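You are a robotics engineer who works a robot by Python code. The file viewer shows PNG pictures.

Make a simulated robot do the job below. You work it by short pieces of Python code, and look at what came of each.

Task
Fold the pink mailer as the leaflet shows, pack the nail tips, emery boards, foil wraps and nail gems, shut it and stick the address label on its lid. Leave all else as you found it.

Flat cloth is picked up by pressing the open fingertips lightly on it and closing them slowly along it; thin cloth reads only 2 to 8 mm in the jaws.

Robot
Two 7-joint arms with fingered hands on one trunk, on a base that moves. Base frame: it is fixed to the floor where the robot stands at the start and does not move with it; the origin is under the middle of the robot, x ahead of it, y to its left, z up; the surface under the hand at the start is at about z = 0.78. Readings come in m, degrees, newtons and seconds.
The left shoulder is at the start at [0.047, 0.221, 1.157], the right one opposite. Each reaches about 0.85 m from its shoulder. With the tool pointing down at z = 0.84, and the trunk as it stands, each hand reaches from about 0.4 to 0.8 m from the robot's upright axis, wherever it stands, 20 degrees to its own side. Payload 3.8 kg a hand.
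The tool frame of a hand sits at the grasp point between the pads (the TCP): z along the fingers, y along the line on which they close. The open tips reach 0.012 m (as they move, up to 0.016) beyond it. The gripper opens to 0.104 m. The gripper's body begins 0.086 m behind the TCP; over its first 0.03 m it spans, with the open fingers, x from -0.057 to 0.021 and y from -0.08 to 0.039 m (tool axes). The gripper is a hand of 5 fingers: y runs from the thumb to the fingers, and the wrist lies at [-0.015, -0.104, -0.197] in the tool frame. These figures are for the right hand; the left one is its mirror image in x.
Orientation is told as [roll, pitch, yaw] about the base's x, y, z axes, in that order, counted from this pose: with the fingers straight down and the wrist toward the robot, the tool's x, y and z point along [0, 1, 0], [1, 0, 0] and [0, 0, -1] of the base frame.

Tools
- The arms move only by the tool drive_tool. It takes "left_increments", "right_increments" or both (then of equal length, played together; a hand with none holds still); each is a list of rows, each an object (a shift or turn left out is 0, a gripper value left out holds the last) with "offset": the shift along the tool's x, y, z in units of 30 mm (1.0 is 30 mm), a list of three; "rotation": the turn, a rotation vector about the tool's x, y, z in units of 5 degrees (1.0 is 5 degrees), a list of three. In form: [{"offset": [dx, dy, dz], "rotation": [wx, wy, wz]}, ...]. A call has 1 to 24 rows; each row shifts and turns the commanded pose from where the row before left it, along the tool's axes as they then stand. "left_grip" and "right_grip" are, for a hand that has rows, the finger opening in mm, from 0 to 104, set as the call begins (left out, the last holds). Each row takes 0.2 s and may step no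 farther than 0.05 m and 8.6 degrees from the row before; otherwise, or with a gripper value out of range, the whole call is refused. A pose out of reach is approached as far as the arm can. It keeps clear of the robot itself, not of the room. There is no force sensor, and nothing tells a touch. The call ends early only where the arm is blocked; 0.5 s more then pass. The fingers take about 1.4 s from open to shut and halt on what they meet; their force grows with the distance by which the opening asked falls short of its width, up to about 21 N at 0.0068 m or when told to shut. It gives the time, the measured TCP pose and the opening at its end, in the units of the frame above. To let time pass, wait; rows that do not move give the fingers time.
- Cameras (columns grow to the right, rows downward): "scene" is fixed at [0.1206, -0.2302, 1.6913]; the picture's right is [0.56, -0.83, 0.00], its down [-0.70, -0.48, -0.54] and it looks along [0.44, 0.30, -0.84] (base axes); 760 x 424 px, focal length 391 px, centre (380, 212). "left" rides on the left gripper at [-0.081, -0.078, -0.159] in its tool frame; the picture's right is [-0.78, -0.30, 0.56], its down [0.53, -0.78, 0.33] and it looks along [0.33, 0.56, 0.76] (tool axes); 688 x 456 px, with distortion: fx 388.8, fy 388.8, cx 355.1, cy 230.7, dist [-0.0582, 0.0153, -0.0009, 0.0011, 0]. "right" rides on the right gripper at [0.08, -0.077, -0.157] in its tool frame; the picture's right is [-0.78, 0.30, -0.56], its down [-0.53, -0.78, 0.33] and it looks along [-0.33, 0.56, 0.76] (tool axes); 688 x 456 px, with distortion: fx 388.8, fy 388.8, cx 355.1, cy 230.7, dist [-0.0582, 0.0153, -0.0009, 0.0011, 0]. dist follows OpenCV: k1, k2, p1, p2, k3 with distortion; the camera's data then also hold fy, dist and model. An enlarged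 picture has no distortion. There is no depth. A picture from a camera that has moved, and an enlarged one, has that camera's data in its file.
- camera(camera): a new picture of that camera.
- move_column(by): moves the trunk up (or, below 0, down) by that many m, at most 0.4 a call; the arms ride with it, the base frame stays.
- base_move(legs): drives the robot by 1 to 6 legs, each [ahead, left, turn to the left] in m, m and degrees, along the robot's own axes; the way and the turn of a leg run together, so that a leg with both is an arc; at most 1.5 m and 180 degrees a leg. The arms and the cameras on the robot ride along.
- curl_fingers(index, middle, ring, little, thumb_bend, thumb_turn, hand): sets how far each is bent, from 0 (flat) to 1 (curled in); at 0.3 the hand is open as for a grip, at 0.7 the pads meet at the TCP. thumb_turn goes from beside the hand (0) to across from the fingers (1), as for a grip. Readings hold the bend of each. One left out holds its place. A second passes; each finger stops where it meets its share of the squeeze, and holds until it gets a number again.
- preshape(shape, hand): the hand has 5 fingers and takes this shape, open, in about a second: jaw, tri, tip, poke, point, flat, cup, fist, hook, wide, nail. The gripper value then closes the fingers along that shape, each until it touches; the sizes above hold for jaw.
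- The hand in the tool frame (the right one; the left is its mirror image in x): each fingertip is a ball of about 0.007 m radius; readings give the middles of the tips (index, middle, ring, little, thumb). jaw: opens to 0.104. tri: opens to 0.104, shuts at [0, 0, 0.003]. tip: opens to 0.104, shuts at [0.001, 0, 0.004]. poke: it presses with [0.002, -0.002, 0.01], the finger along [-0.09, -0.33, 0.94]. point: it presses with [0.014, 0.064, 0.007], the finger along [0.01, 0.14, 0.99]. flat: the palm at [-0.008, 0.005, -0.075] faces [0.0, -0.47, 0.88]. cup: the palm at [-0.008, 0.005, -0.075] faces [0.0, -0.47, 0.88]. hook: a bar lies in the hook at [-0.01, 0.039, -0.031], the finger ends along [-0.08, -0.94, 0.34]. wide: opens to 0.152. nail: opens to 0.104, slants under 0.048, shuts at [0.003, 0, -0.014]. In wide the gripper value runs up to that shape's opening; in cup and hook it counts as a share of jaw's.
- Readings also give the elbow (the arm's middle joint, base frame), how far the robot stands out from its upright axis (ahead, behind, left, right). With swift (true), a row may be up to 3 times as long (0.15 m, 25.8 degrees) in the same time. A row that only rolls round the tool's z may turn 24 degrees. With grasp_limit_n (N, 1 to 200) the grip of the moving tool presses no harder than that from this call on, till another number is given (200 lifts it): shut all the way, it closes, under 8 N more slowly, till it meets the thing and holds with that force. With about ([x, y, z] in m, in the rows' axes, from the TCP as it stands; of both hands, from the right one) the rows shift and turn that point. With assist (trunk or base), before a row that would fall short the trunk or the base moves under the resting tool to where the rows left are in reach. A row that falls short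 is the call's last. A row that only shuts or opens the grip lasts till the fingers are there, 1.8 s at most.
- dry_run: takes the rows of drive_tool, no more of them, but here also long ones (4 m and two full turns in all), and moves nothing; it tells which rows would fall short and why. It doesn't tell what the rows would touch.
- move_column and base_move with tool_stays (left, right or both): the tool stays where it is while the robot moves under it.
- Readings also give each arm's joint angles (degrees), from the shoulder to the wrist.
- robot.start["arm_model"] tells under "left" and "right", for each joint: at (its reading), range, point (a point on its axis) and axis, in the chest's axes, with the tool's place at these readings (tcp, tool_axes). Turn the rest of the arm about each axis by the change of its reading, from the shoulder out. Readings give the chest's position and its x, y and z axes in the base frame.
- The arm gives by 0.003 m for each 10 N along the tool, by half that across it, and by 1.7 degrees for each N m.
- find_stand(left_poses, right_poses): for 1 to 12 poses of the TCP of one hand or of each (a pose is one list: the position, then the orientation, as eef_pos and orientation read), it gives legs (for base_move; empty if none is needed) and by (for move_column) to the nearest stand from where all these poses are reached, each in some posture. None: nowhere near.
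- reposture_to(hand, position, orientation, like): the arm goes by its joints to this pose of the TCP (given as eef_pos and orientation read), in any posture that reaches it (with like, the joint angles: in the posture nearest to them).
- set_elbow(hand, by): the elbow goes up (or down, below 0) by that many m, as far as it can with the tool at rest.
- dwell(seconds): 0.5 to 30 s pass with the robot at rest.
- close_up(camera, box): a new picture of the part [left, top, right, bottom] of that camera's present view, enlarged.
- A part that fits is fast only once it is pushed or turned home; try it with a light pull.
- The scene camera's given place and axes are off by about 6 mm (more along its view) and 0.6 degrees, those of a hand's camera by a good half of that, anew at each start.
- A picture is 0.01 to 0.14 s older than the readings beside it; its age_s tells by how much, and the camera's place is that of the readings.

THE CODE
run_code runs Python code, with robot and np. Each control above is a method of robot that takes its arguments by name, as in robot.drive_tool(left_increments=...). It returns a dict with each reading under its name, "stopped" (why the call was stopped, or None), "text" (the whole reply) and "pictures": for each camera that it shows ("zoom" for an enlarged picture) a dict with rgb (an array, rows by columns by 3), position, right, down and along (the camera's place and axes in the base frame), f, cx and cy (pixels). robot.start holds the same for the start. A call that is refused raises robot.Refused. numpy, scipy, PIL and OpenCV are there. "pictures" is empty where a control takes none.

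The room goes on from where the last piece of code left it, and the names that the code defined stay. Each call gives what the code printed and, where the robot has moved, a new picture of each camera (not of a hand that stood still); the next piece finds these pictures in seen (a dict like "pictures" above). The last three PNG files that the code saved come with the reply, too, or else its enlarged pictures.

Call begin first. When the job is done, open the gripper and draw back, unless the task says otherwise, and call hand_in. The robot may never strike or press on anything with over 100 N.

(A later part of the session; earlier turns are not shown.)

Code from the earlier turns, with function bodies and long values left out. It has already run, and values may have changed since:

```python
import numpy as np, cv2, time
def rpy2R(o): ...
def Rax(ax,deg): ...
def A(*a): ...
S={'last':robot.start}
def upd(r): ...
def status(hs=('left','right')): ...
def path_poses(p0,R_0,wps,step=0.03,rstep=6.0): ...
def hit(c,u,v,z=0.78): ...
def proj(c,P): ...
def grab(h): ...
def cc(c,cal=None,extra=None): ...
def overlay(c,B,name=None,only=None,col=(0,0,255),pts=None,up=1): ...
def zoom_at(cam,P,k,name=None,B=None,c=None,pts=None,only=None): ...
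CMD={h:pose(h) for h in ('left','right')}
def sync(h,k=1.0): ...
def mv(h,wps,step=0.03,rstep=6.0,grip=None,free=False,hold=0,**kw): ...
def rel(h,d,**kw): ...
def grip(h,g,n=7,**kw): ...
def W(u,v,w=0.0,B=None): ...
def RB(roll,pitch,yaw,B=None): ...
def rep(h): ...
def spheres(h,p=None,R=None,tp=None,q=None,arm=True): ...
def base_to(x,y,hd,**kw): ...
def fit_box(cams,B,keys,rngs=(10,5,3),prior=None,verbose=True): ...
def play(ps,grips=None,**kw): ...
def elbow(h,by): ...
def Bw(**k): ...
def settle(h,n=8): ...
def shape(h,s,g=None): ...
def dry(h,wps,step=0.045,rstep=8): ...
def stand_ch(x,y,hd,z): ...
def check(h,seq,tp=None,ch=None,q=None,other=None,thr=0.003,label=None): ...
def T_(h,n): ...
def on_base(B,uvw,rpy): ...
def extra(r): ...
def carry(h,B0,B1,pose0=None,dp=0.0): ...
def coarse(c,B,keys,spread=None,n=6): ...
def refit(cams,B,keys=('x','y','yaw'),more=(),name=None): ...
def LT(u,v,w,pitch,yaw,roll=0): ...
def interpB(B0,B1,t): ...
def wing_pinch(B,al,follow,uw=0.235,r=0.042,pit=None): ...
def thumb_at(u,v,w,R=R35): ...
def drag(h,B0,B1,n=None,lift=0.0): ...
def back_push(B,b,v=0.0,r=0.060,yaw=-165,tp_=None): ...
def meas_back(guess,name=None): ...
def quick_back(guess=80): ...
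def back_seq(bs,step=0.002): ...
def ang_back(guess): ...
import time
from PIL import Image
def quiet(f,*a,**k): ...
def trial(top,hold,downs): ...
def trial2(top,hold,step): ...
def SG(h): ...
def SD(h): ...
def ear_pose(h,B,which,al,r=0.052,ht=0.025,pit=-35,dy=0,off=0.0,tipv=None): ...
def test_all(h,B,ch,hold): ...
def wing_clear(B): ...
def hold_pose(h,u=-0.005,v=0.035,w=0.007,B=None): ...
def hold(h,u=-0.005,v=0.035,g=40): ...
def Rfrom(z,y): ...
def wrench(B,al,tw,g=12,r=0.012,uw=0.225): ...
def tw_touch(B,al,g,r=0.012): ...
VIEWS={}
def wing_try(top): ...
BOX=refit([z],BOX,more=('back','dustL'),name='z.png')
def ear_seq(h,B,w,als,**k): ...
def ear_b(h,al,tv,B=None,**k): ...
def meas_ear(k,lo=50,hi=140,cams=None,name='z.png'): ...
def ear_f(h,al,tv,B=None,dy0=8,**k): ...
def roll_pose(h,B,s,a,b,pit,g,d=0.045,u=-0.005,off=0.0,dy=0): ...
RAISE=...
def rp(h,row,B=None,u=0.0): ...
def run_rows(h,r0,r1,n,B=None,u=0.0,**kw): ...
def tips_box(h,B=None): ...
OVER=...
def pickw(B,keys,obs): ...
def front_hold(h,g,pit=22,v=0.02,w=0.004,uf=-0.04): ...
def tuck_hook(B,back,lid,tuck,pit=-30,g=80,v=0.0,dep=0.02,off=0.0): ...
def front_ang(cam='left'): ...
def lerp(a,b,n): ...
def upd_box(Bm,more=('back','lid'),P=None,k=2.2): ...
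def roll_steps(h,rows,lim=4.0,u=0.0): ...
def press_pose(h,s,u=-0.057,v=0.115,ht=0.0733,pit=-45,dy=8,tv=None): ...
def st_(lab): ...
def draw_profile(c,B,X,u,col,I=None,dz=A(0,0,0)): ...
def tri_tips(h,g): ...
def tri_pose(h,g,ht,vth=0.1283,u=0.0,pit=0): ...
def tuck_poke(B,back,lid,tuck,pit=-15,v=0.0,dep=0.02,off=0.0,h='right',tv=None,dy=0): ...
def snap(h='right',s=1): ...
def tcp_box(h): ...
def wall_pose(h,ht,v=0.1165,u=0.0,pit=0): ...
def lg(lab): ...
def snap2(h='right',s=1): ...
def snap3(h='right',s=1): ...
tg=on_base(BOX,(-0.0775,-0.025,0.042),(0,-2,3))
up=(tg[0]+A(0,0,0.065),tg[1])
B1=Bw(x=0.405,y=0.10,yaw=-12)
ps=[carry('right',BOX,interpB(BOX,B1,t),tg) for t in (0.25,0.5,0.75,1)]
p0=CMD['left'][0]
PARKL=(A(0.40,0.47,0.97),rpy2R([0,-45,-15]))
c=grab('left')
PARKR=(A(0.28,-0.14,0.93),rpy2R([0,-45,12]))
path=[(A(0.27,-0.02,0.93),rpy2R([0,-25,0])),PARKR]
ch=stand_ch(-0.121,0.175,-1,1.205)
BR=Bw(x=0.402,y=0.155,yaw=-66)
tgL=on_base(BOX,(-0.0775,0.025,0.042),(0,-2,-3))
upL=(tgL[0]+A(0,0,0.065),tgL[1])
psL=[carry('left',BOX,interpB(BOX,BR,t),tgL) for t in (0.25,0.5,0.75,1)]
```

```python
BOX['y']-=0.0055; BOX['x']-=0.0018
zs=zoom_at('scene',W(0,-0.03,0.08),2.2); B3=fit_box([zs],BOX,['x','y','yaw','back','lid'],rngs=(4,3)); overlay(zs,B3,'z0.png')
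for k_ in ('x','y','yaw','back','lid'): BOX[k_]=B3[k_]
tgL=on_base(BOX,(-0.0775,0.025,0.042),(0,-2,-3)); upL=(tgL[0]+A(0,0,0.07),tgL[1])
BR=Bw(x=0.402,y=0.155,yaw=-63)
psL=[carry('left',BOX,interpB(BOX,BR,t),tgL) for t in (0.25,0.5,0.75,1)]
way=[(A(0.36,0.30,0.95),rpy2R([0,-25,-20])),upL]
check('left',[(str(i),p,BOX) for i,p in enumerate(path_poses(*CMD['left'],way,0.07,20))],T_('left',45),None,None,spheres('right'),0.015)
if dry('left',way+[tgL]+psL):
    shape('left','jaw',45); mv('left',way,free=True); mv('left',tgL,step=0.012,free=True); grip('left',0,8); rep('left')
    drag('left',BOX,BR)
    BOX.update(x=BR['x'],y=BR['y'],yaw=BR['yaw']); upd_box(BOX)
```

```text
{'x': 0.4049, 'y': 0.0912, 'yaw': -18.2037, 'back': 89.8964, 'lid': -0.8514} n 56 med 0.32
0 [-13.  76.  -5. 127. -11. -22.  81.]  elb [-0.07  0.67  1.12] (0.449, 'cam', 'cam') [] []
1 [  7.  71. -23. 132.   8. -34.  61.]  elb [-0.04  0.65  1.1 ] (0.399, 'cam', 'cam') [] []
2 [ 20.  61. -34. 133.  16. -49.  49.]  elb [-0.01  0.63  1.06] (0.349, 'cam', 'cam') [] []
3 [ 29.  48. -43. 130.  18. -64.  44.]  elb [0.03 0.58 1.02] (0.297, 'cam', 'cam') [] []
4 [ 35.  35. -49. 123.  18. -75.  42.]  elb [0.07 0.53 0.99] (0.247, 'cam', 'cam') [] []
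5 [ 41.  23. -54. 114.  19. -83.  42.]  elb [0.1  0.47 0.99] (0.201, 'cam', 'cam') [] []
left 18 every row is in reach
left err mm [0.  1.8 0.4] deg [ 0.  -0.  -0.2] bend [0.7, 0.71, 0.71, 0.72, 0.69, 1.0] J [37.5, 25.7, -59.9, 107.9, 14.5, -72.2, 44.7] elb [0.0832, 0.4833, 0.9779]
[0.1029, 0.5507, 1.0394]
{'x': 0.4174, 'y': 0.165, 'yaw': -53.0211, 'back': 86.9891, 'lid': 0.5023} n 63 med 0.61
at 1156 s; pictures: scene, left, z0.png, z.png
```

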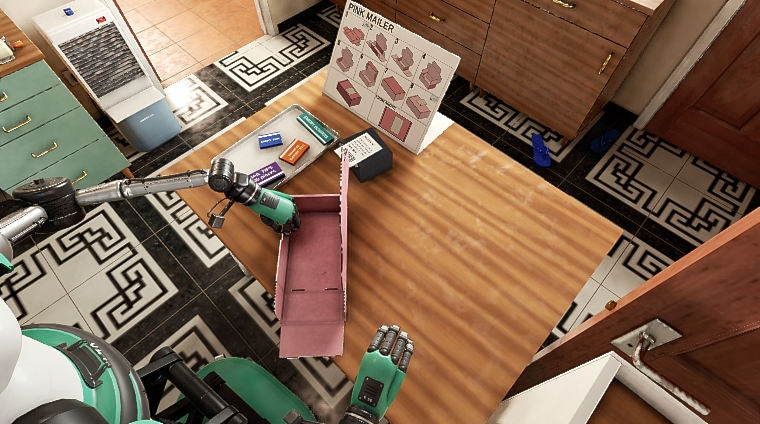

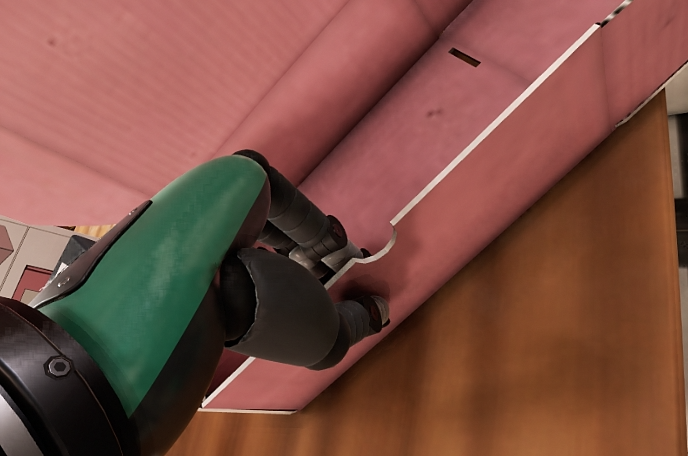

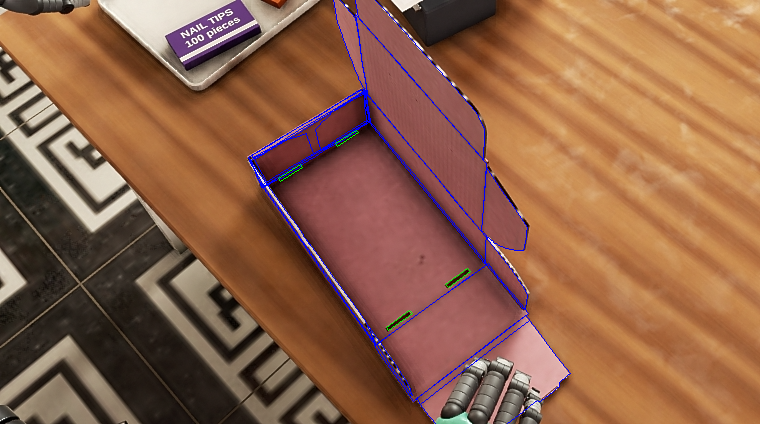

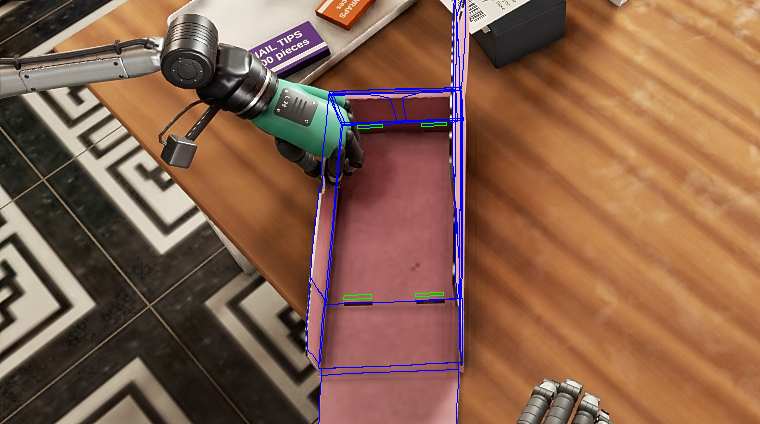

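```python
from scipy import ndimage as ndi
def slot_fit(c,B,s=-1,verbose=True):
    k=cc(c); g=c['rgb'].astype(float).sum(2); obs=[]
    for u in (-0.04,0.04):
        q=proj(k,W(u,s*0.1133,0,B))[0]; sc_=np.linalg.norm(proj(k,W(u+0.01,s*0.1133,0,B))[0]-q)/0.01
        r=int(0.034*sc_); x0,y0=int(q[0])-r,int(q[1])-r
        if x0<0 or y0<0 or x0+2*r>g.shape[1] or y0+2*r>g.shape[0]: continue
        sub=g[y0:y0+2*r,x0:x0+2*r]; bg=ndi.median_filter(sub,size=int(0.016*sc_)|1); lab,n=ndi.label(sub<0.68*bg); best=None
        for i in range(1,n+1):
            yy,xx=np.nonzero(lab==i)
            if len(xx)<6: continue
            P=np.array([hit(k,a+x0+0.5,b+y0+0.5,B['z']) for a,b in zip(xx[::max(1,len(xx)//150)],yy[::max(1,len(xx)//150)])]); L=(P-W(0,0,0,B))@Rax('z',B['yaw'])
            du,dv=np.ptp(L[:,0]),np.ptp(L[:,1])
            if 0.023<du<0.037 and dv<0.011: best=W((L[:,0].max()+L[:,0].min())/2,L[:,1].mean(),0,B)
        if best is not None: obs.append((u,best))
    if len(obs)==0: print('no slots'); return B
    B=dict(B); d=np.mean([p-W(u,s*0.1133,0,B) for u,p in obs],0); B['x']+=float(d[0]); B['y']+=float(d[1])
    if verbose: print('slots',len(obs),'shift uv',(d@Rax('z',B['yaw']))[:2].round(4),'yaw by slots',np.degrees(np.arctan2(*(obs[1][1]-obs[0][1])[[1,0]])).round(1) if len(obs)>1 else '')
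    return B
def upd_box(Bm,more=('back','lid'),P=None,k=2.2,slots=-1,crs=True):
    zs=zoom_at('scene',W(0,-0.03,0.08) if P is None else P,k)
    B3=quiet(refit,[zs],Bm,more=more) if crs else dict(Bm)
    if slots: B3=slot_fit(zs,B3,slots)
    B3=fit_box([zs],B3,['x','y','yaw']+list(more),rngs=(3,2.5)); overlay(zs,B3,'z.png')
    for k_ in ('x','y','yaw')+tuple(more): BOX[k_]=B3[k_]
upd_box(BOX,crs=False)
BR=Bw(x=0.402,y=0.155,yaw=-66)
drag('left',BOX,BR); BOX.update(x=BR['x'],y=BR['y'],yaw=BR['yaw'])
grip('left',45,6); rel('left',(0,0,0.07),step=0.02,free=True)
upd_box(BOX)
```

```text
slots 2 shift uv [ 0.0011 -0.0083] yaw by slots -53.6
{'x': 0.4115, 'y': 0.1593, 'yaw': -53.601, 'back': 84.5768, 'lid': 3.8597} n 67 med 0.34
[0.1191, 0.5318, 1.0448]
slots 1 shift uv [ 0.0017 -0.0012] yaw by slots 
{'x': 0.4032, 'y': 0.1573, 'yaw': -66.2196, 'back': 84.9869, 'lid': 3.1183} n 74 med 0.34
at 1161 s; pictures: scene, left, z.png
```

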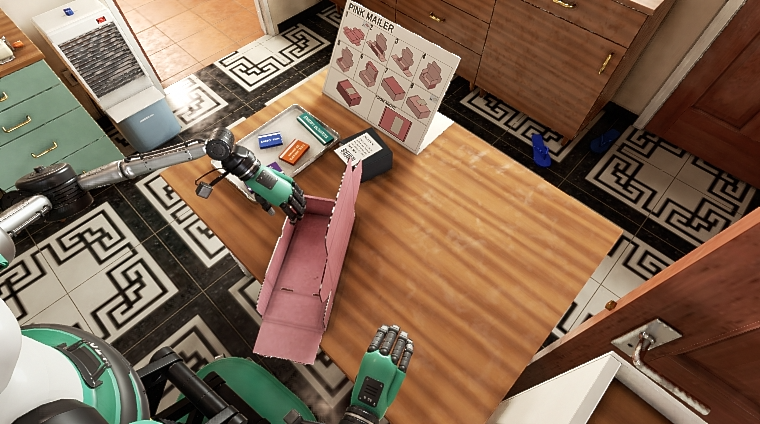

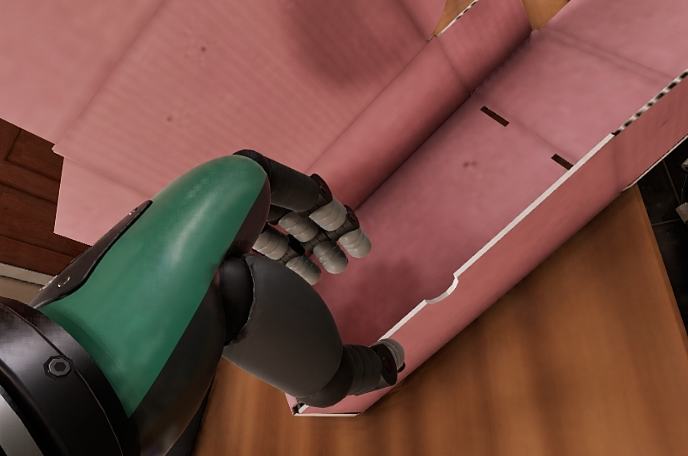

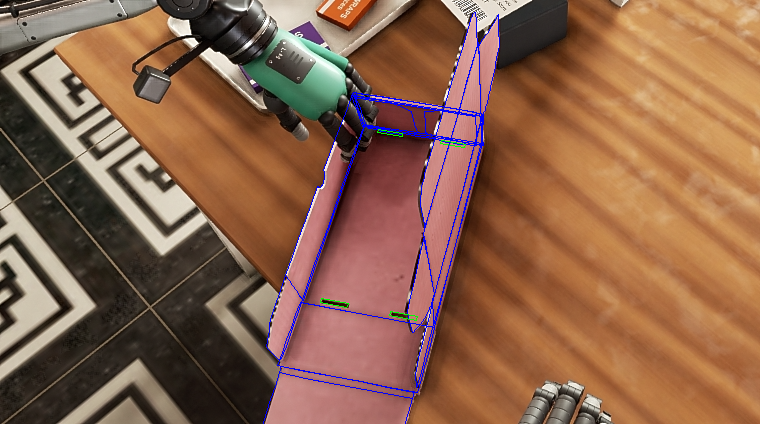

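```python
uh=Rax('z',BOX['yaw'])[:,0]; vh=Rax('z',BOX['yaw'])[:,1]
hold('left',u=-0.005,v=0.03)
shape('right','point'); settle('right'); TPR=A(S['last']['right_fingertips']); print(TPR[0])
oth=spheres('left')
tg,_=ear_b('right',-14,TPR[0],ht=0.03); pre=(tg[0]-vh*0.06+A(0,0,0.04),tg[1])
q=check('right',[(str(i),p,BOX) for i,p in enumerate(path_poses(*CMD['right'],[pre,tg],0.05,20))],TPR,None,None,oth,0.008)
q=check('right',[('b%d'%al,)+ear_b('right',al,TPR[0],ht=0.028) for al in (20,60,100,131)],TPR,None,q,oth,0.005)
q=check('right',[('f%d'%al,)+ear_f('right',al,TPR[0],ht=0.022) for al in (-20,20,60,100,131)],TPR,None,q,oth,0.005)
dry('right',[pre,tg]+[ear_b('right',al,TPR[0])[0] for al in (20,45,70,95,130)])
```

```text
hold gaps ['base:index3(in) -4']
left err mm [ 1.8 -1.   4. ] deg [-0.4 -0.2 -0.2] bend [0.56, 0.55, 0.54, 0.55, 0.53, 1.0] J [54.7, 24.2, -62.6, 72.0, 71.6, -53.0, -31.4] elb [0.1387, 0.4736, 1.0355]
[0.0146 0.0629 0.0008]
0 [-52.  47.  21. 132. -16.   2.  59.]  elb [-0.24 -0.28  1.07] (0.265, 'index3', 'palm') [] []
1 [-54.  52.  19. 130. -17.   5.  59.]  elb [-0.23 -0.29  1.09] (0.251, 'index3', 'palm') ['CABINET:elbow 29'] []
2 [-55.  57.  16. 128. -17.   8.  59.]  elb [-0.21 -0.31  1.1 ] (0.243, 'index3', 'index1') ['CABINET:elbow 15'] []
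3 [-53.  63.  10. 126. -18.  10.  59.]  elb [-0.19 -0.32  1.11] (0.242, 'index3', 'index1') ['CABINET:elbow 3'] []
4 [-36.  64.  -5. 120. -19.   8.  60.]  elb [-0.16 -0.32  1.08] (0.212, 'index3', 'index1') ['CABINET:elbow 5'] []
5 [-19.  63. -20. 114. -21.   6.  62.]  elb [-0.13 -0.31  1.06] (0.184, 'index3', 'index1') ['CABINET:elbow 13'] []
b20 [-21.  61. -21. 118. -22.   2.  61.]  elb [-0.14 -0.31  1.05] (0.181, 'index3', 'index2') ['CABINET:elbow 18'] ['bearR:index3(out) -0']
b60 [-16.  57. -28. 121. -23.  -8.  58.]  elb [-0.14 -0.29  1.03] (0.16, 'index3', 'index2') ['CABINET:elbow 32'] ['bearR:index3(out) -0']
b100 [-13.  46. -32. 121. -26. -21.  55.]  elb [-0.14 -0.26  0.99] (0.127, 'index3', 'index2') [] ['bearR:index3(out) 0']
b131 [ -7.  43. -35. 118. -23. -23.  54.]  elb [-0.12 -0.24  0.98] (0.099, 'index3', 'index2') [] ['bearR:index3(out) 0']
f-20 [-25.  26. -47. 124. -62. -39.  65.]  elb [-0.21 -0.16  0.96] (0.15, 'index1', 'cam') [] ['fearR:index2(out) -8']
f20 [-26.  31. -43. 126. -58. -37.  66.]  elb [-0.21 -0.19  0.97] (0.154, 'index1', 'cam') [] ['fearR:index2(out) -1']
f60 [-17.  42. -41. 126. -43. -31.  64.]  elb [-0.16 -0.24  0.98] (0.146, 'index1', 'cam') [] ['fearR:index3(out) 0']
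f100 [ -5.  46. -45. 122. -30. -27.  60.]  elb [-0.11 -0.26  0.98] (0.121, 'index3', 'thumb1') [] ['fearR:index3(out) -0']
f131 [  1.  43. -48. 119. -26. -29.  57.]  elb [-0.09 -0.24  0.97] (0.094, 'index3', 'thumb1') [] ['fearR:index3(out) 0']
right 11 every row is in reach
at 1168 s; pictures: scene, right, left
```

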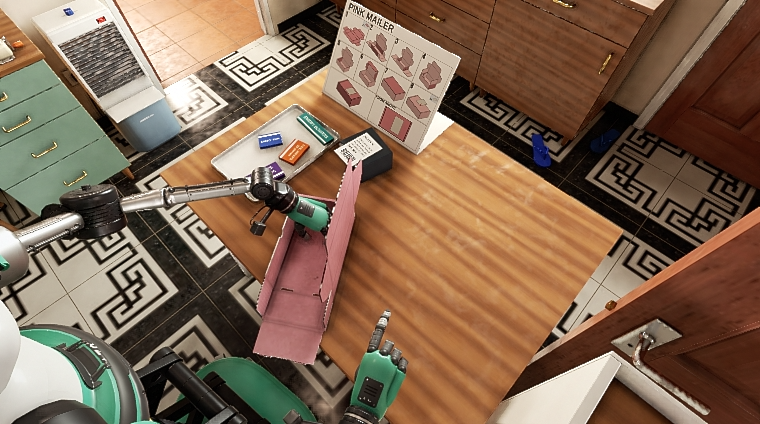

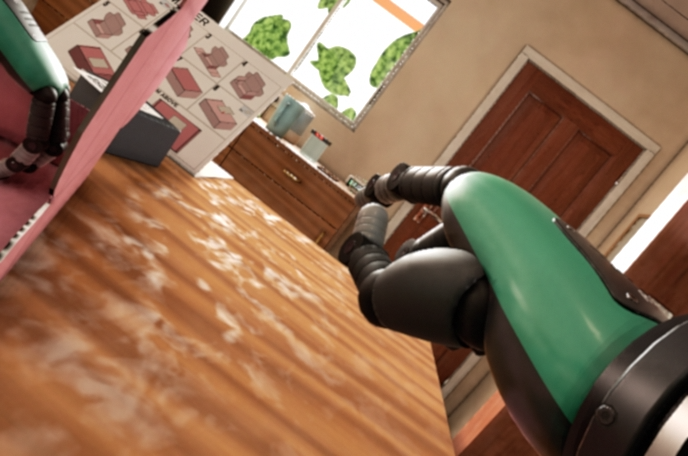

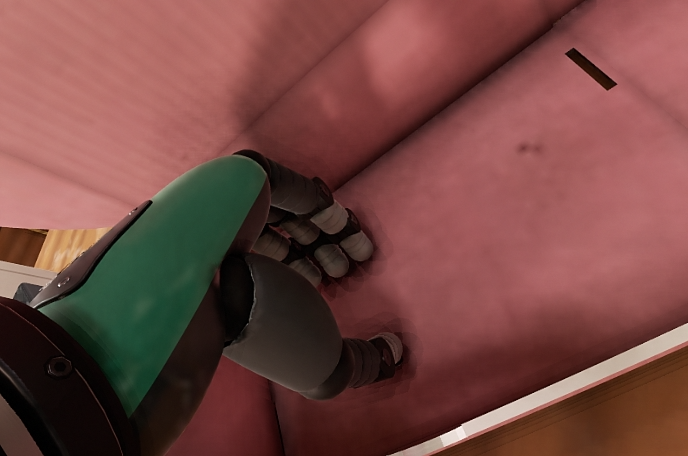

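```python
def mvr(wps,step=0.02,rstep=5.0,chunk=4,grip=None,free=False,ylim=-0.262,**kw):
    if isinstance(wps,tuple): wps=[wps]
    ps=path_poses(*CMD['right'],[(A(p),CMD['right'][1] if R is None else R) for p,R in wps],step,rstep); ym=0
    for i in range(0,len(ps),chunk):
        r=play({'right':ps[i:i+chunk]},{'right':grip},**kw); y=r['right_elbow'][1]; ym=min(ym,y)
        if y<ylim:
            upd(robot.set_elbow(hand='right',by=-0.05)); print('elbow lowered',y,'->',S['last']['right_elbow'])
            if S['last']['right_elbow'][1]<-0.29: raise RuntimeError('elbow near cabinet')
    if free: sync('right',0.3)
    print('elbow min y',ym,S['last']['right_elbow'])
elbow('right',-0.07)
mvr([pre],free=True); mvr([tg],step=0.015,free=True)
mvr([ear_b('right',al,TPR[0],ht=0.028)[0] for al in (0,15,30,45,60,75)],step=0.006,rstep=3,chunk=8); rep('right')
zl=grab('left'); overlay(zl,Bw(bearR=80),'zl.png',only=['bearR','base','back'])
```

```text
[-0.2579, -0.1757, 0.9894] [-38.0, 22.3, 23.2, 133.8, 76.6, -18.8, -45.3] None []
elbow min y -0.2156 [-0.2524, -0.2156, 1.0062]
elbow min y -0.214 [-0.2001, -0.2108, 0.9728]
elbow min y -0.2068 [-0.2228, -0.1447, 0.9536]
right err mm [-0.1 -0.8  0.2] deg [ 0.2 -0.2 -0.2] bend [0.29, 1.0, 1.0, 1.0, 1.0, 0.87] J [-28.5, 17.7, -5.0, 121.8, 55.5, -27.0, -48.3] elb [-0.2228, -0.1447, 0.9536]
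at 1181 s; pictures: scene, right, zl.png
```

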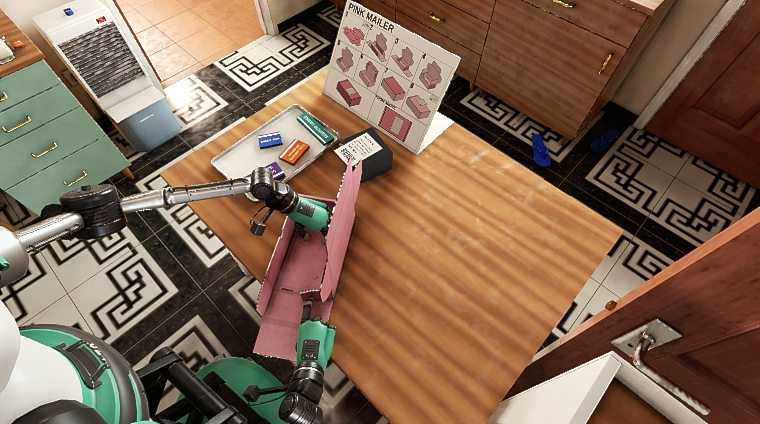

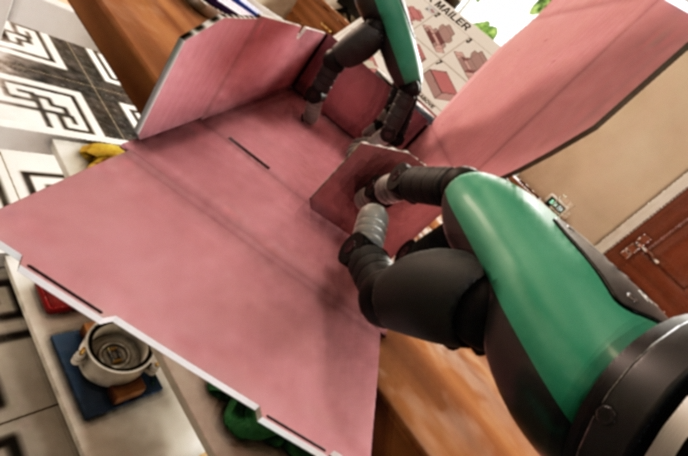

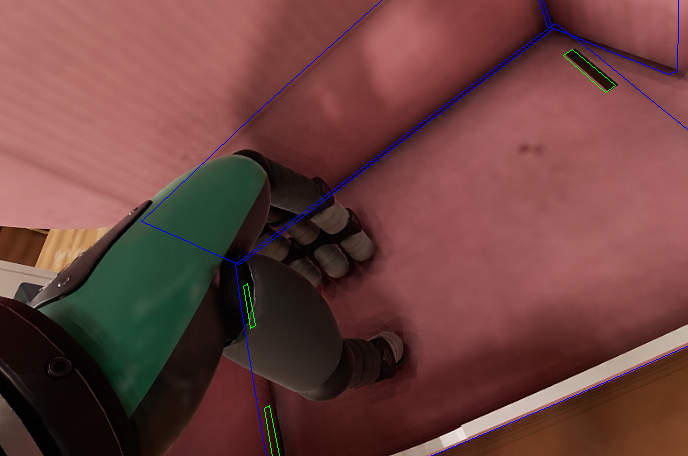

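```python
mvr([ear_b('right',al,TPR[0],ht=0.028)[0] for al in (85,100,115,129)],step=0.007,rstep=3,chunk=12); rep('right')
zl=grab('left'); overlay(zl,Bw(bearR=131),'zl0.png',only=['bearR'])
mvr([ear_b('right',al,TPR[0],ht=0.028)[0] for al in (110,85,60)],step=0.02,rstep=6,chunk=12)
zl=zoom_at('left',W(0.04,-0.115,0.01),2.5); I=Image.fromarray(overlay(zl,Bw(bearR=90),None,only=['bearR'])); I.save('zl.png')
B2=meas_ear('bearR',65,110)
```

```text
elbow min y -0.0936 [-0.2015, -0.0936, 0.9321]
right err mm [-1.   0.4  0.6] deg [-0.  -0.1 -0.2] bend [0.29, 1.0, 1.0, 1.0, 1.0, 0.87] J [-22.7, 8.7, -9.5, 118.7, 30.6, -26.1, -29.9] elb [-0.2015, -0.0936, 0.9321]
elbow min y -0.2425 [-0.1853, -0.2425, 0.9897]
bearR score 0.38 wall 85 ear 84.5
at 1184 s; pictures: scene, right, zl0.png, zl.png, z.png
```

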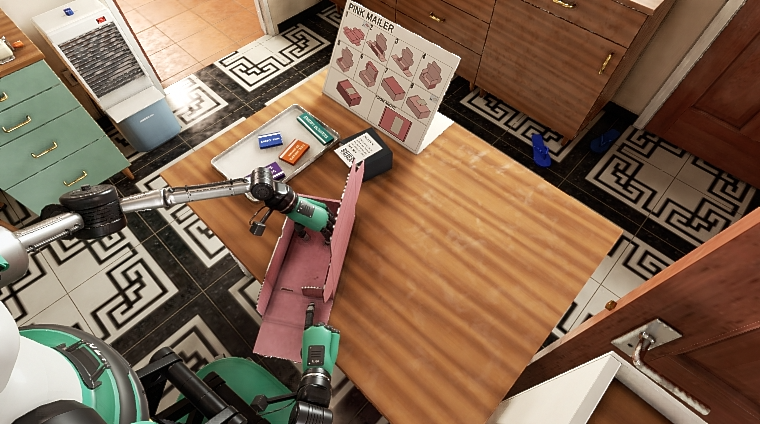

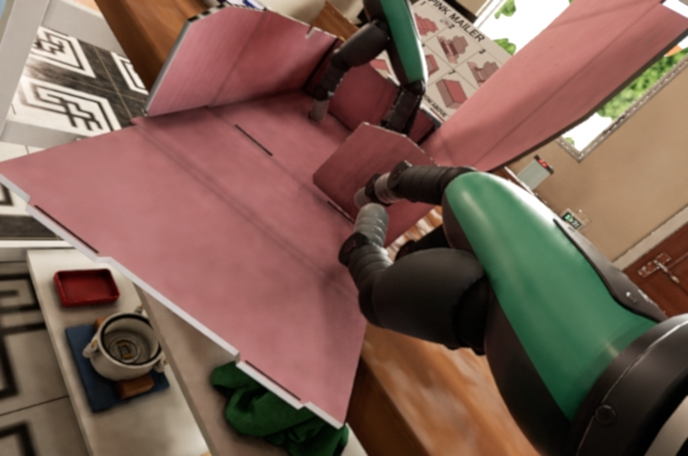

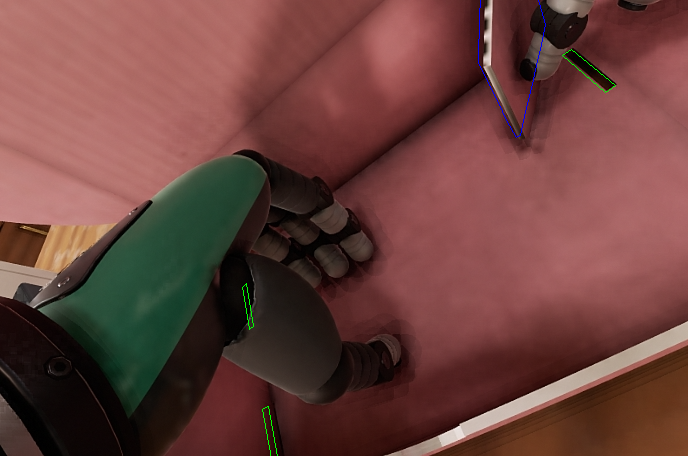

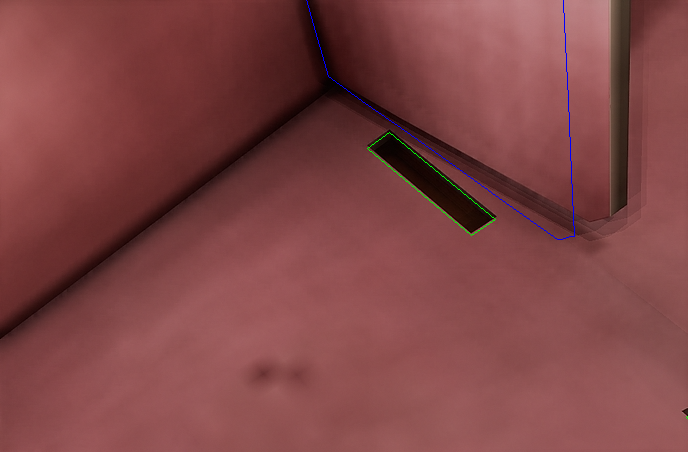

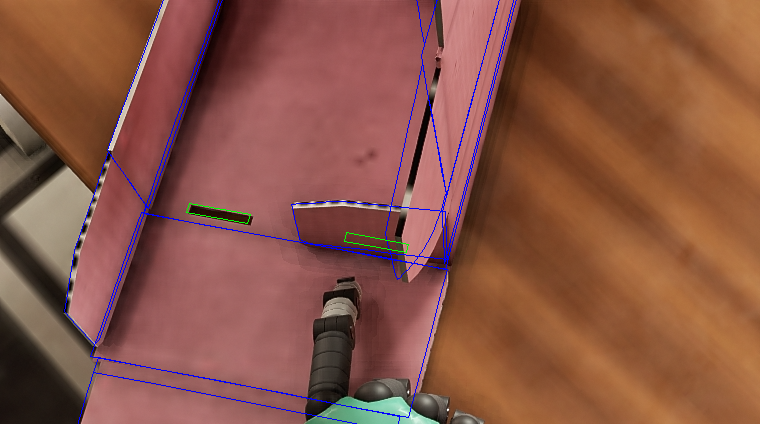

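```python
mvr([ear_b('right',al,TPR[0],ht=0.028)[0] for al in (85,110,124,135)],step=0.01,rstep=4,chunk=12)
mvr([ear_b('right',al,TPR[0],ht=0.028)[0] for al in (110,85,60)],step=0.02,rstep=6,chunk=12)
B2=meas_ear('bearR',65,110); BOX['bearR']=B2['bearR']
tg,_=ear_f('right',-20,TPR[0],ht=0.025)
w1=(CMD['right'][0]-vh*0.025+A(0,0,0.042),CMD['right'][1]); w2=(tg[0]+A(0,0,0.051)-vh*0.023,tg[1])
q=check('right',[(str(i),p,BOX) for i,p in enumerate(path_poses(*CMD['right'],[w1,w2,tg],0.03,20))],TPR,None,None,oth,0.008)
dry('right',[w1,w2,tg]+[ear_f('right',al,TPR[0])[0] for al in (20,45,70,95,130)])
```

```text
elbow min y -0.1171 [-0.1877, -0.1171, 0.9312]
elbow min y -0.2499 [-0.1784, -0.2499, 0.9999]
bearR score 0.42 wall 87 ear 93.0
0 [-30.  44. -11. 126.  49. -13. -22.]  elb [-0.19 -0.26  1.01] (0.173, 'index3', 'index1') [] []
1 [-35.  45.  -6. 131.  49. -15. -21.]  elb [-0.21 -0.26  1.02] (0.171, 'index2', 'cam') [] []
2 [-38.  33.  -7. 134.  38. -20. -21.]  elb [-0.24 -0.21  1.  ] (0.158, 'index2', 'cam') [] []
3 [-41.  22.  -9. 137.  29. -23. -22.]  elb [-0.27 -0.16  0.99] (0.147, 'index2', 'cam') [] []
4 [-45.  12. -13. 138.  20. -23. -24.]  elb [-0.29 -0.11  0.99] (0.14, 'index2', 'cam') [] []
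5 [-49.   4. -18. 138.  12. -21. -27.]  elb [-0.31 -0.06  1.01] (0.135, 'index2', 'cam') [] []
6 [-55.  -4. -23. 137.   5. -17. -29.]  elb [-0.33 -0.02  1.03] (0.134, 'index2', 'cam') [] []
7 [-61. -11. -28. 135.  -1. -12. -32.]  elb [-0.34  0.02  1.06] (0.136, 'index2', 'cam') [] []
8 [-56. -12. -25. 130.   1. -11. -32.]  elb [-0.32  0.02  1.04] (0.141, 'index2', 'cam') [] []
9 [-51. -12. -24. 124.   2.  -9. -31.]  elb [-0.31  0.02  1.02] (0.148, 'index1', 'cam') [] []
right 13 every row is in reach
at 1189 s; pictures: scene, z.png
```

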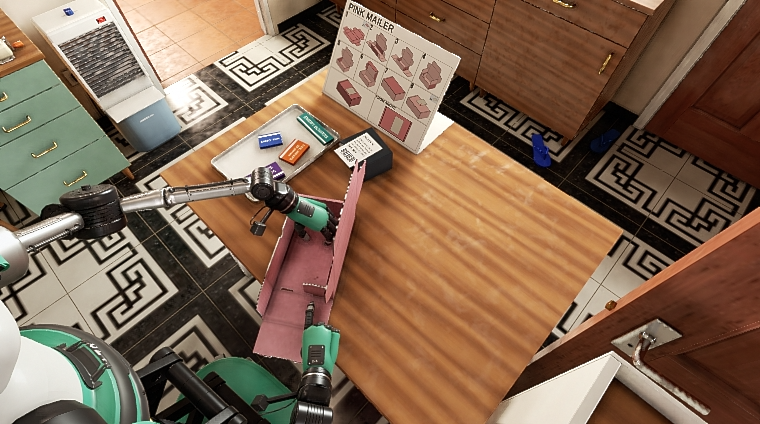

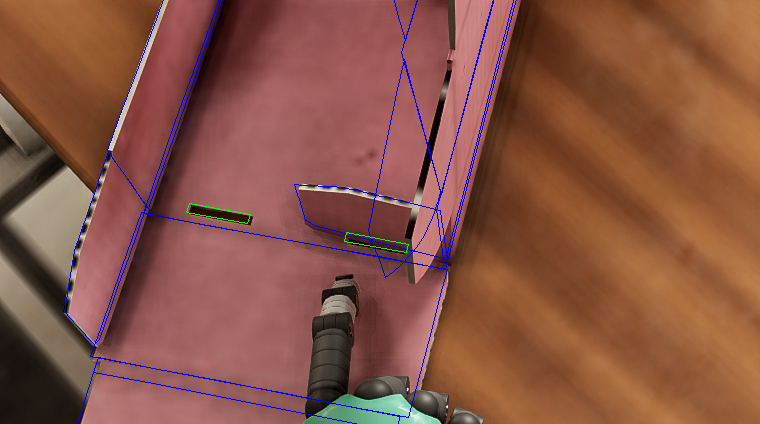

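```python
mvr([w1,w2],step=0.025,free=True); mvr(tg,step=0.015,free=True)
mvr([ear_f('right',al,TPR[0],ht=0.02)[0] for al in (-5,10,25,40,55,70,85,100,115,130)],step=0.006,rstep=3,chunk=10); rep('right')
meas_ear('fearR',110,150,name='z0.png')
mvr([ear_f('right',al,TPR[0],ht=0.022)[0] for al in (110,85,60)],step=0.02,rstep=6,chunk=6)
B2=meas_ear('fearR',65,110,name='z1.png'); BOX['fearR']=B2['fearR']
upd_box(BOX,crs=False,slots=0)
```

```text
elbow min y -0.1714 [-0.2532, -0.1601, 0.979]
elbow min y -0.1406 [-0.2433, -0.1406, 0.96]
elbow min y -0.2358 [-0.1053, -0.231, 0.9628]
right err mm [-1.1  0.4  0.1] deg [ 0.  -0.2 -0. ] bend [0.29, 1.0, 1.0, 1.0, 1.0, 0.87] J [-2.4, 40.1, -44.3, 118.6, -23.2, -27.5, 50.6] elb [-0.1053, -0.231, 0.9628]
fearR score 0.36 wall 89 ear 132.5
elbow min y -0.2206 [-0.1865, -0.2206, 0.9763]
fearR score 0.46 wall 90 ear 88.0
{'x': 0.403, 'y': 0.1576, 'yaw': -66.2657, 'back': 84.8694, 'lid': 2.8906} n 33 med 0.23
at 1204 s; pictures: scene, right, z0.png, z1.png, z.png
```

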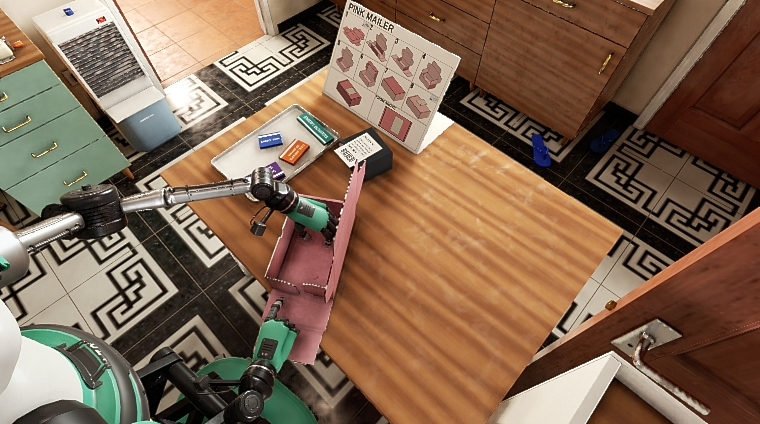

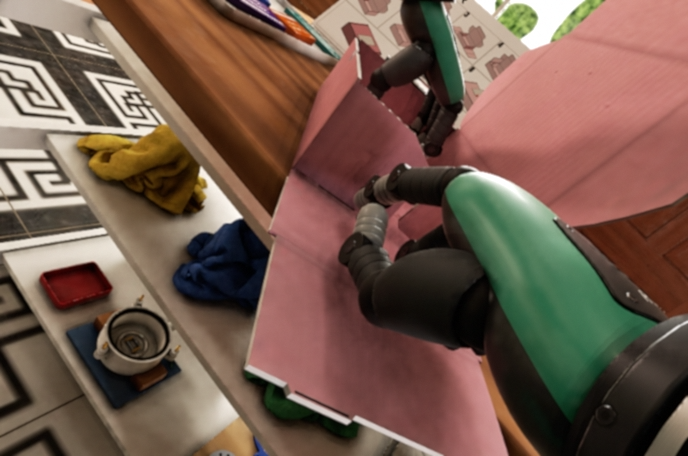

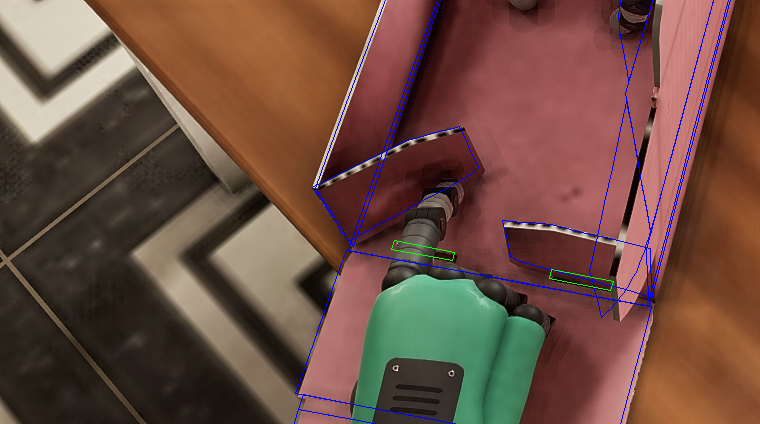

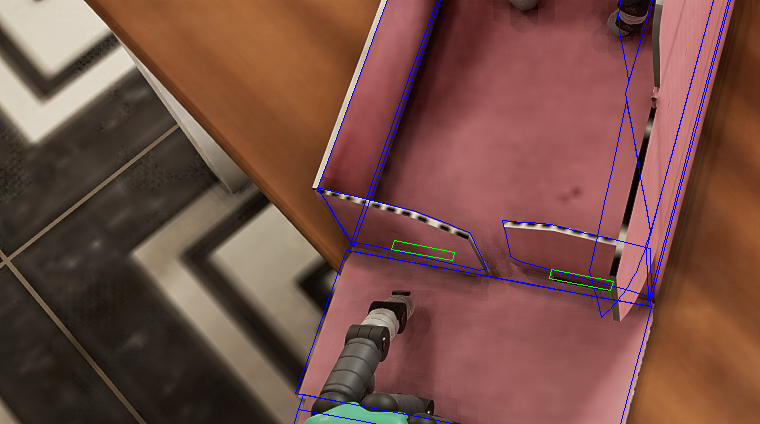

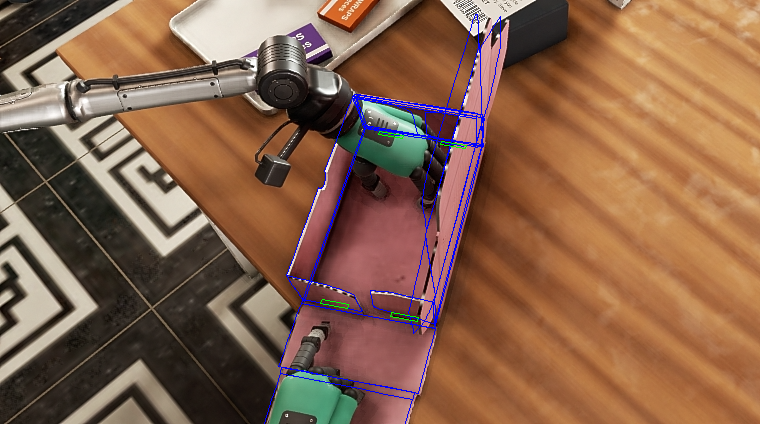

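```python
zs=zoom_at('scene',W(0.05,0.0,0.12),2.6)
B3=coarse(zs,BOX,['back','lid']); B3=fit_box([zs],B3,['back','lid'],rngs=(6,4,3)); overlay(zs,B3,'z.png'); BOX['back']=B3['back']; BOX['lid']=B3['lid']
z=zoom_at('scene',W(0.04,0.115,0.04),8,'z1.png'); z=zoom_at('right',W(0.0,0.115,0.04),5,'z2.png')
```

```text
{'back': 81.3531, 'lid': 3.6122} n 60 med 0.2
at 1204 s; pictures: z.png, z1.png, z2.png
```

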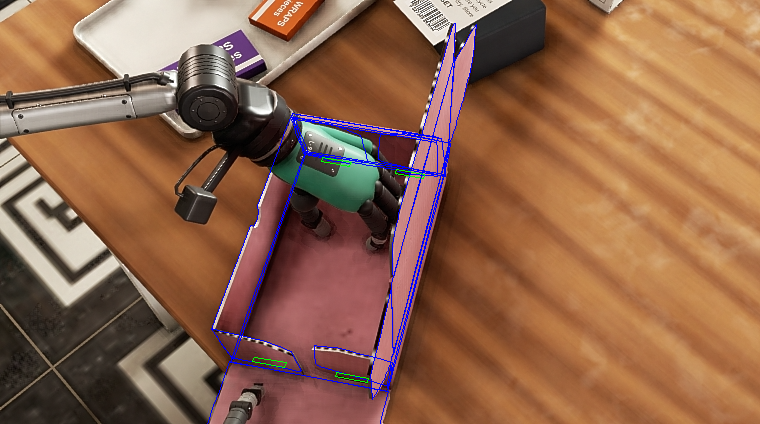

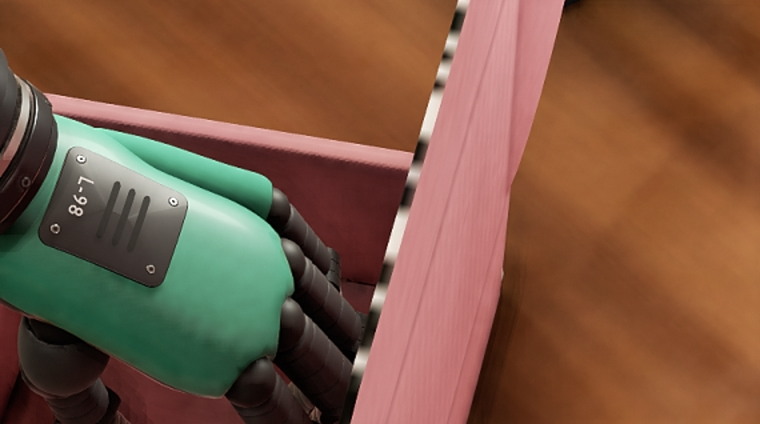

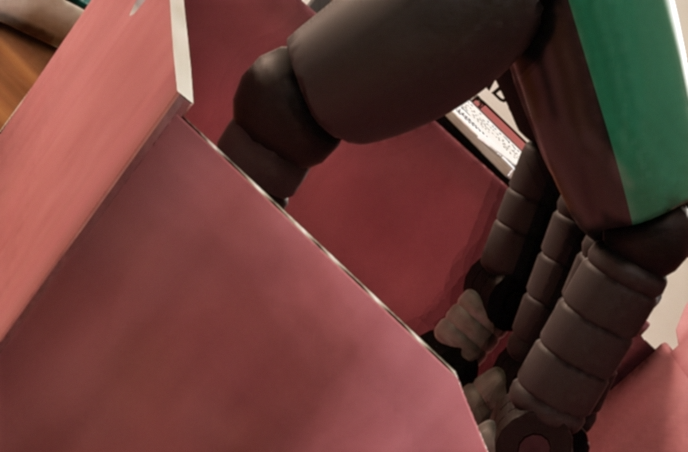

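```python
uh=Rax('z',BOX['yaw'])[:,0]; vh=Rax('z',BOX['yaw'])[:,1]; BOX['front']=89
st,_=rp('right',RAISE[0])
out_lo=(st[0]-vh*0.04,st[1]); out_hi=(st[0]-vh*0.045+A(0,0,0.05),st[1])
mid=(CMD['right'][0]-vh*0.09+uh*0.06+A(0,0,0.035),RB(0,-48,105))
ps=path_poses(*CMD['right'],[mid,out_hi],0.035,20)
q=check('right',[(str(i),p,BOX) for i,p in enumerate(ps)],TPR,None,None,oth,0.012)
q=check('right',[('hi',out_hi,BOX),('lo',out_lo,BOX)]+[(str(r[:3]),)+rp('right',r) for r in RAISE+OVER[1:3]],tri_tips('right',104),None,q,oth,0.004)
dry('right',[mid,out_hi,out_lo]+[rp('right',r)[0] for r in RAISE])
```

```text
0 [-33.  37. -24. 127. -45. -13.  59.]  elb [-0.22 -0.22  1.  ] (0.162, 'index2', 'cam') [] []
1 [-43.  32. -12. 127. -45.   5.  56.]  elb [-0.26 -0.2   1.01] (0.18, 'index2', 'cam') [] []
2 [-48.  29.  -3. 125. -41.  20.  52.]  elb [-0.28 -0.19  1.02] (0.202, 'index3', 'cam') [] []
3 [-51.  28.   3. 122. -37.  33.  49.]  elb [-0.29 -0.19  1.03] (0.224, 'index3', 'cam') [] []
4 [-46.  23.   1. 110. -34.  48.  43.]  elb [-0.29 -0.17  1.01] (0.239, 'index3', 'cam') [] []
5 [-40.  20.  -1.  98. -31.  63.  37.]  elb [-0.27 -0.15  0.99] (0.257, 'index3', 'cam') [] []
6 [-32.  18.  -4.  84. -30.  77.  33.]  elb [-0.24 -0.14  0.96] (0.278, 'index3', 'cam') [] []
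hi [-32.  18.  -4.  84. -30.  77.  33.]  elb [-0.24 -0.14  0.96] (0.274, 'middle3', 'cam') [] []
lo [-23.  15.  -6.  66. -31.  84.  29.]  elb [-0.2  -0.13  0.94] (0.298, 'middle3', 'cam') [] []
(0, 0, 0) [-18.  13.  -7.  65. -32.  81.  30.]  elb [-0.18 -0.12  0.93] (0.265, 'middle3', 'thumb2') [] ['innerR:middle2(out) 4']
(8, 4, 3) [-28.  17.  -6.  84. -33.  69.  36.]  elb [-0.22 -0.14  0.95] (0.244, 'middle3', 'cam') [] ['innerR:middle2(out) -6']
(22, 10, 9) [-37.  22.  -4. 105. -37.  51.  44.]  elb [-0.26 -0.16  0.98] (0.207, 'middle3', 'cam') [] ['innerR:middle2(out) -7']
(41, 14, 12) [-42.  30.  -6. 124. -41.  26.  53.]  elb [-0.26 -0.2   1.01] (0.165, 'index3', 'cam') [] ['innerR:middle2(out) -2']
(65, 16, 14) [-32.  41. -19. 134. -36.  -5.  54.]  elb [-0.21 -0.24  1.  ] (0.113, 'index3', 'cam') [] ['innerR:middle3(out) -2']
(90, 18, 16) [-12.  40. -33. 133. -21. -30.  44.]  elb [-0.14 -0.23  0.97] (0.067, 'index2', 'cam') [] ['innerR:middle3(out) -2']
(90, 35, 30) [ -3.  35. -38. 130. -15. -40.  39.]  elb [-0.11 -0.21  0.95] (0.054, 'index1', 'cam') [] ['innerR:middle3(out) -0']
(90, 50, 44) [  7.  31. -41. 125.  -4. -50.  34.]  elb [-0.06 -0.2   0.94] (0.043, 'index3', 'thumb1') [] []
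right 20 every row is in reach
at 1204 s; pictures: scene
```

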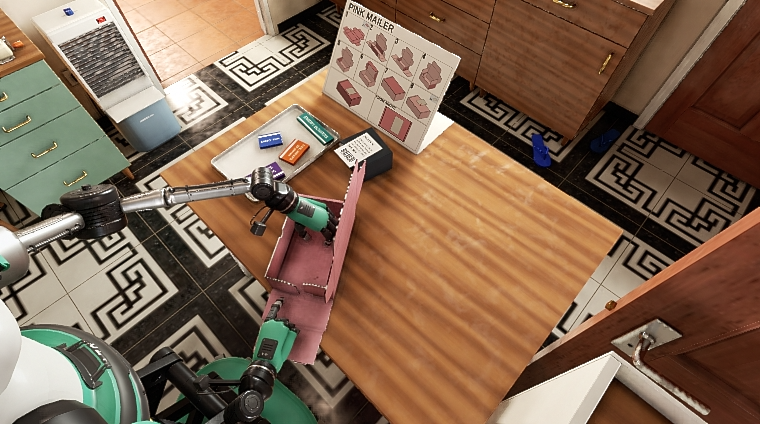

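```python
mvr([mid,out_hi],step=0.025,free=True)
shape('right','tri',104); TRIR=A(S['last']['right_fingertips']); print(TRIR)
mvr([out_lo,st],step=0.012,free=True,chunk=6)
mvr([rp('right',r)[0] for r in RAISE[1:4]],step=0.007,rstep=3,chunk=10); rep('right')
z=zoom_at('scene',W(0,-0.15,0.05),3,'z0.png',rp('right',RAISE[3])[1])
mvr([rp('right',r)[0] for r in RAISE[4:6]],step=0.007,rstep=3,chunk=5); rep('right')
z=zoom_at('scene',W(0,-0.10,0.06),4,'z.png',rp('right',RAISE[5])[1])
```

```text
elbow min y -0.172 [-0.2419, -0.1204, 0.9542]
[[ 0.0096  0.0596  0.0026]
 [-0.008   0.0593  0.0044]
 [-0.025  -0.0072 -0.0548]
 [-0.0358 -0.0077 -0.0611]
 [ 0.0001 -0.0585  0.0019]]
elbow min y -0.117 [-0.1775, -0.1113, 0.926]
elbow min y -0.1844 [-0.2679, -0.1844, 1.0032]
right err mm [-0.5  1.3  1.6] deg [-0.1 -0.2  0.1] bend [0.3, 0.3, 0.95, 0.96, 0.34, 0.97] J [-42.2, 26.8, -5.1, 123.6, -47.0, 27.4, 57.0] elb [-0.2679, -0.1844, 1.0032]
elbow lowered -0.2645 -> [-0.2476, -0.1553, 0.9734]
elbow min y -0.2645 [-0.2322, -0.0626, 0.9435]
right err mm [-1.2  0.6  2. ] deg [ 0.2 -0.1 -0.2] bend [0.3, 0.3, 0.95, 0.96, 0.34, 0.97] J [-29.0, 3.3, -14.3, 133.5, 24.5, -30.7, -30.6] elb [-0.2322, -0.0626, 0.9435]
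at 1226 s; pictures: scene, right, z0.png, z.png
```

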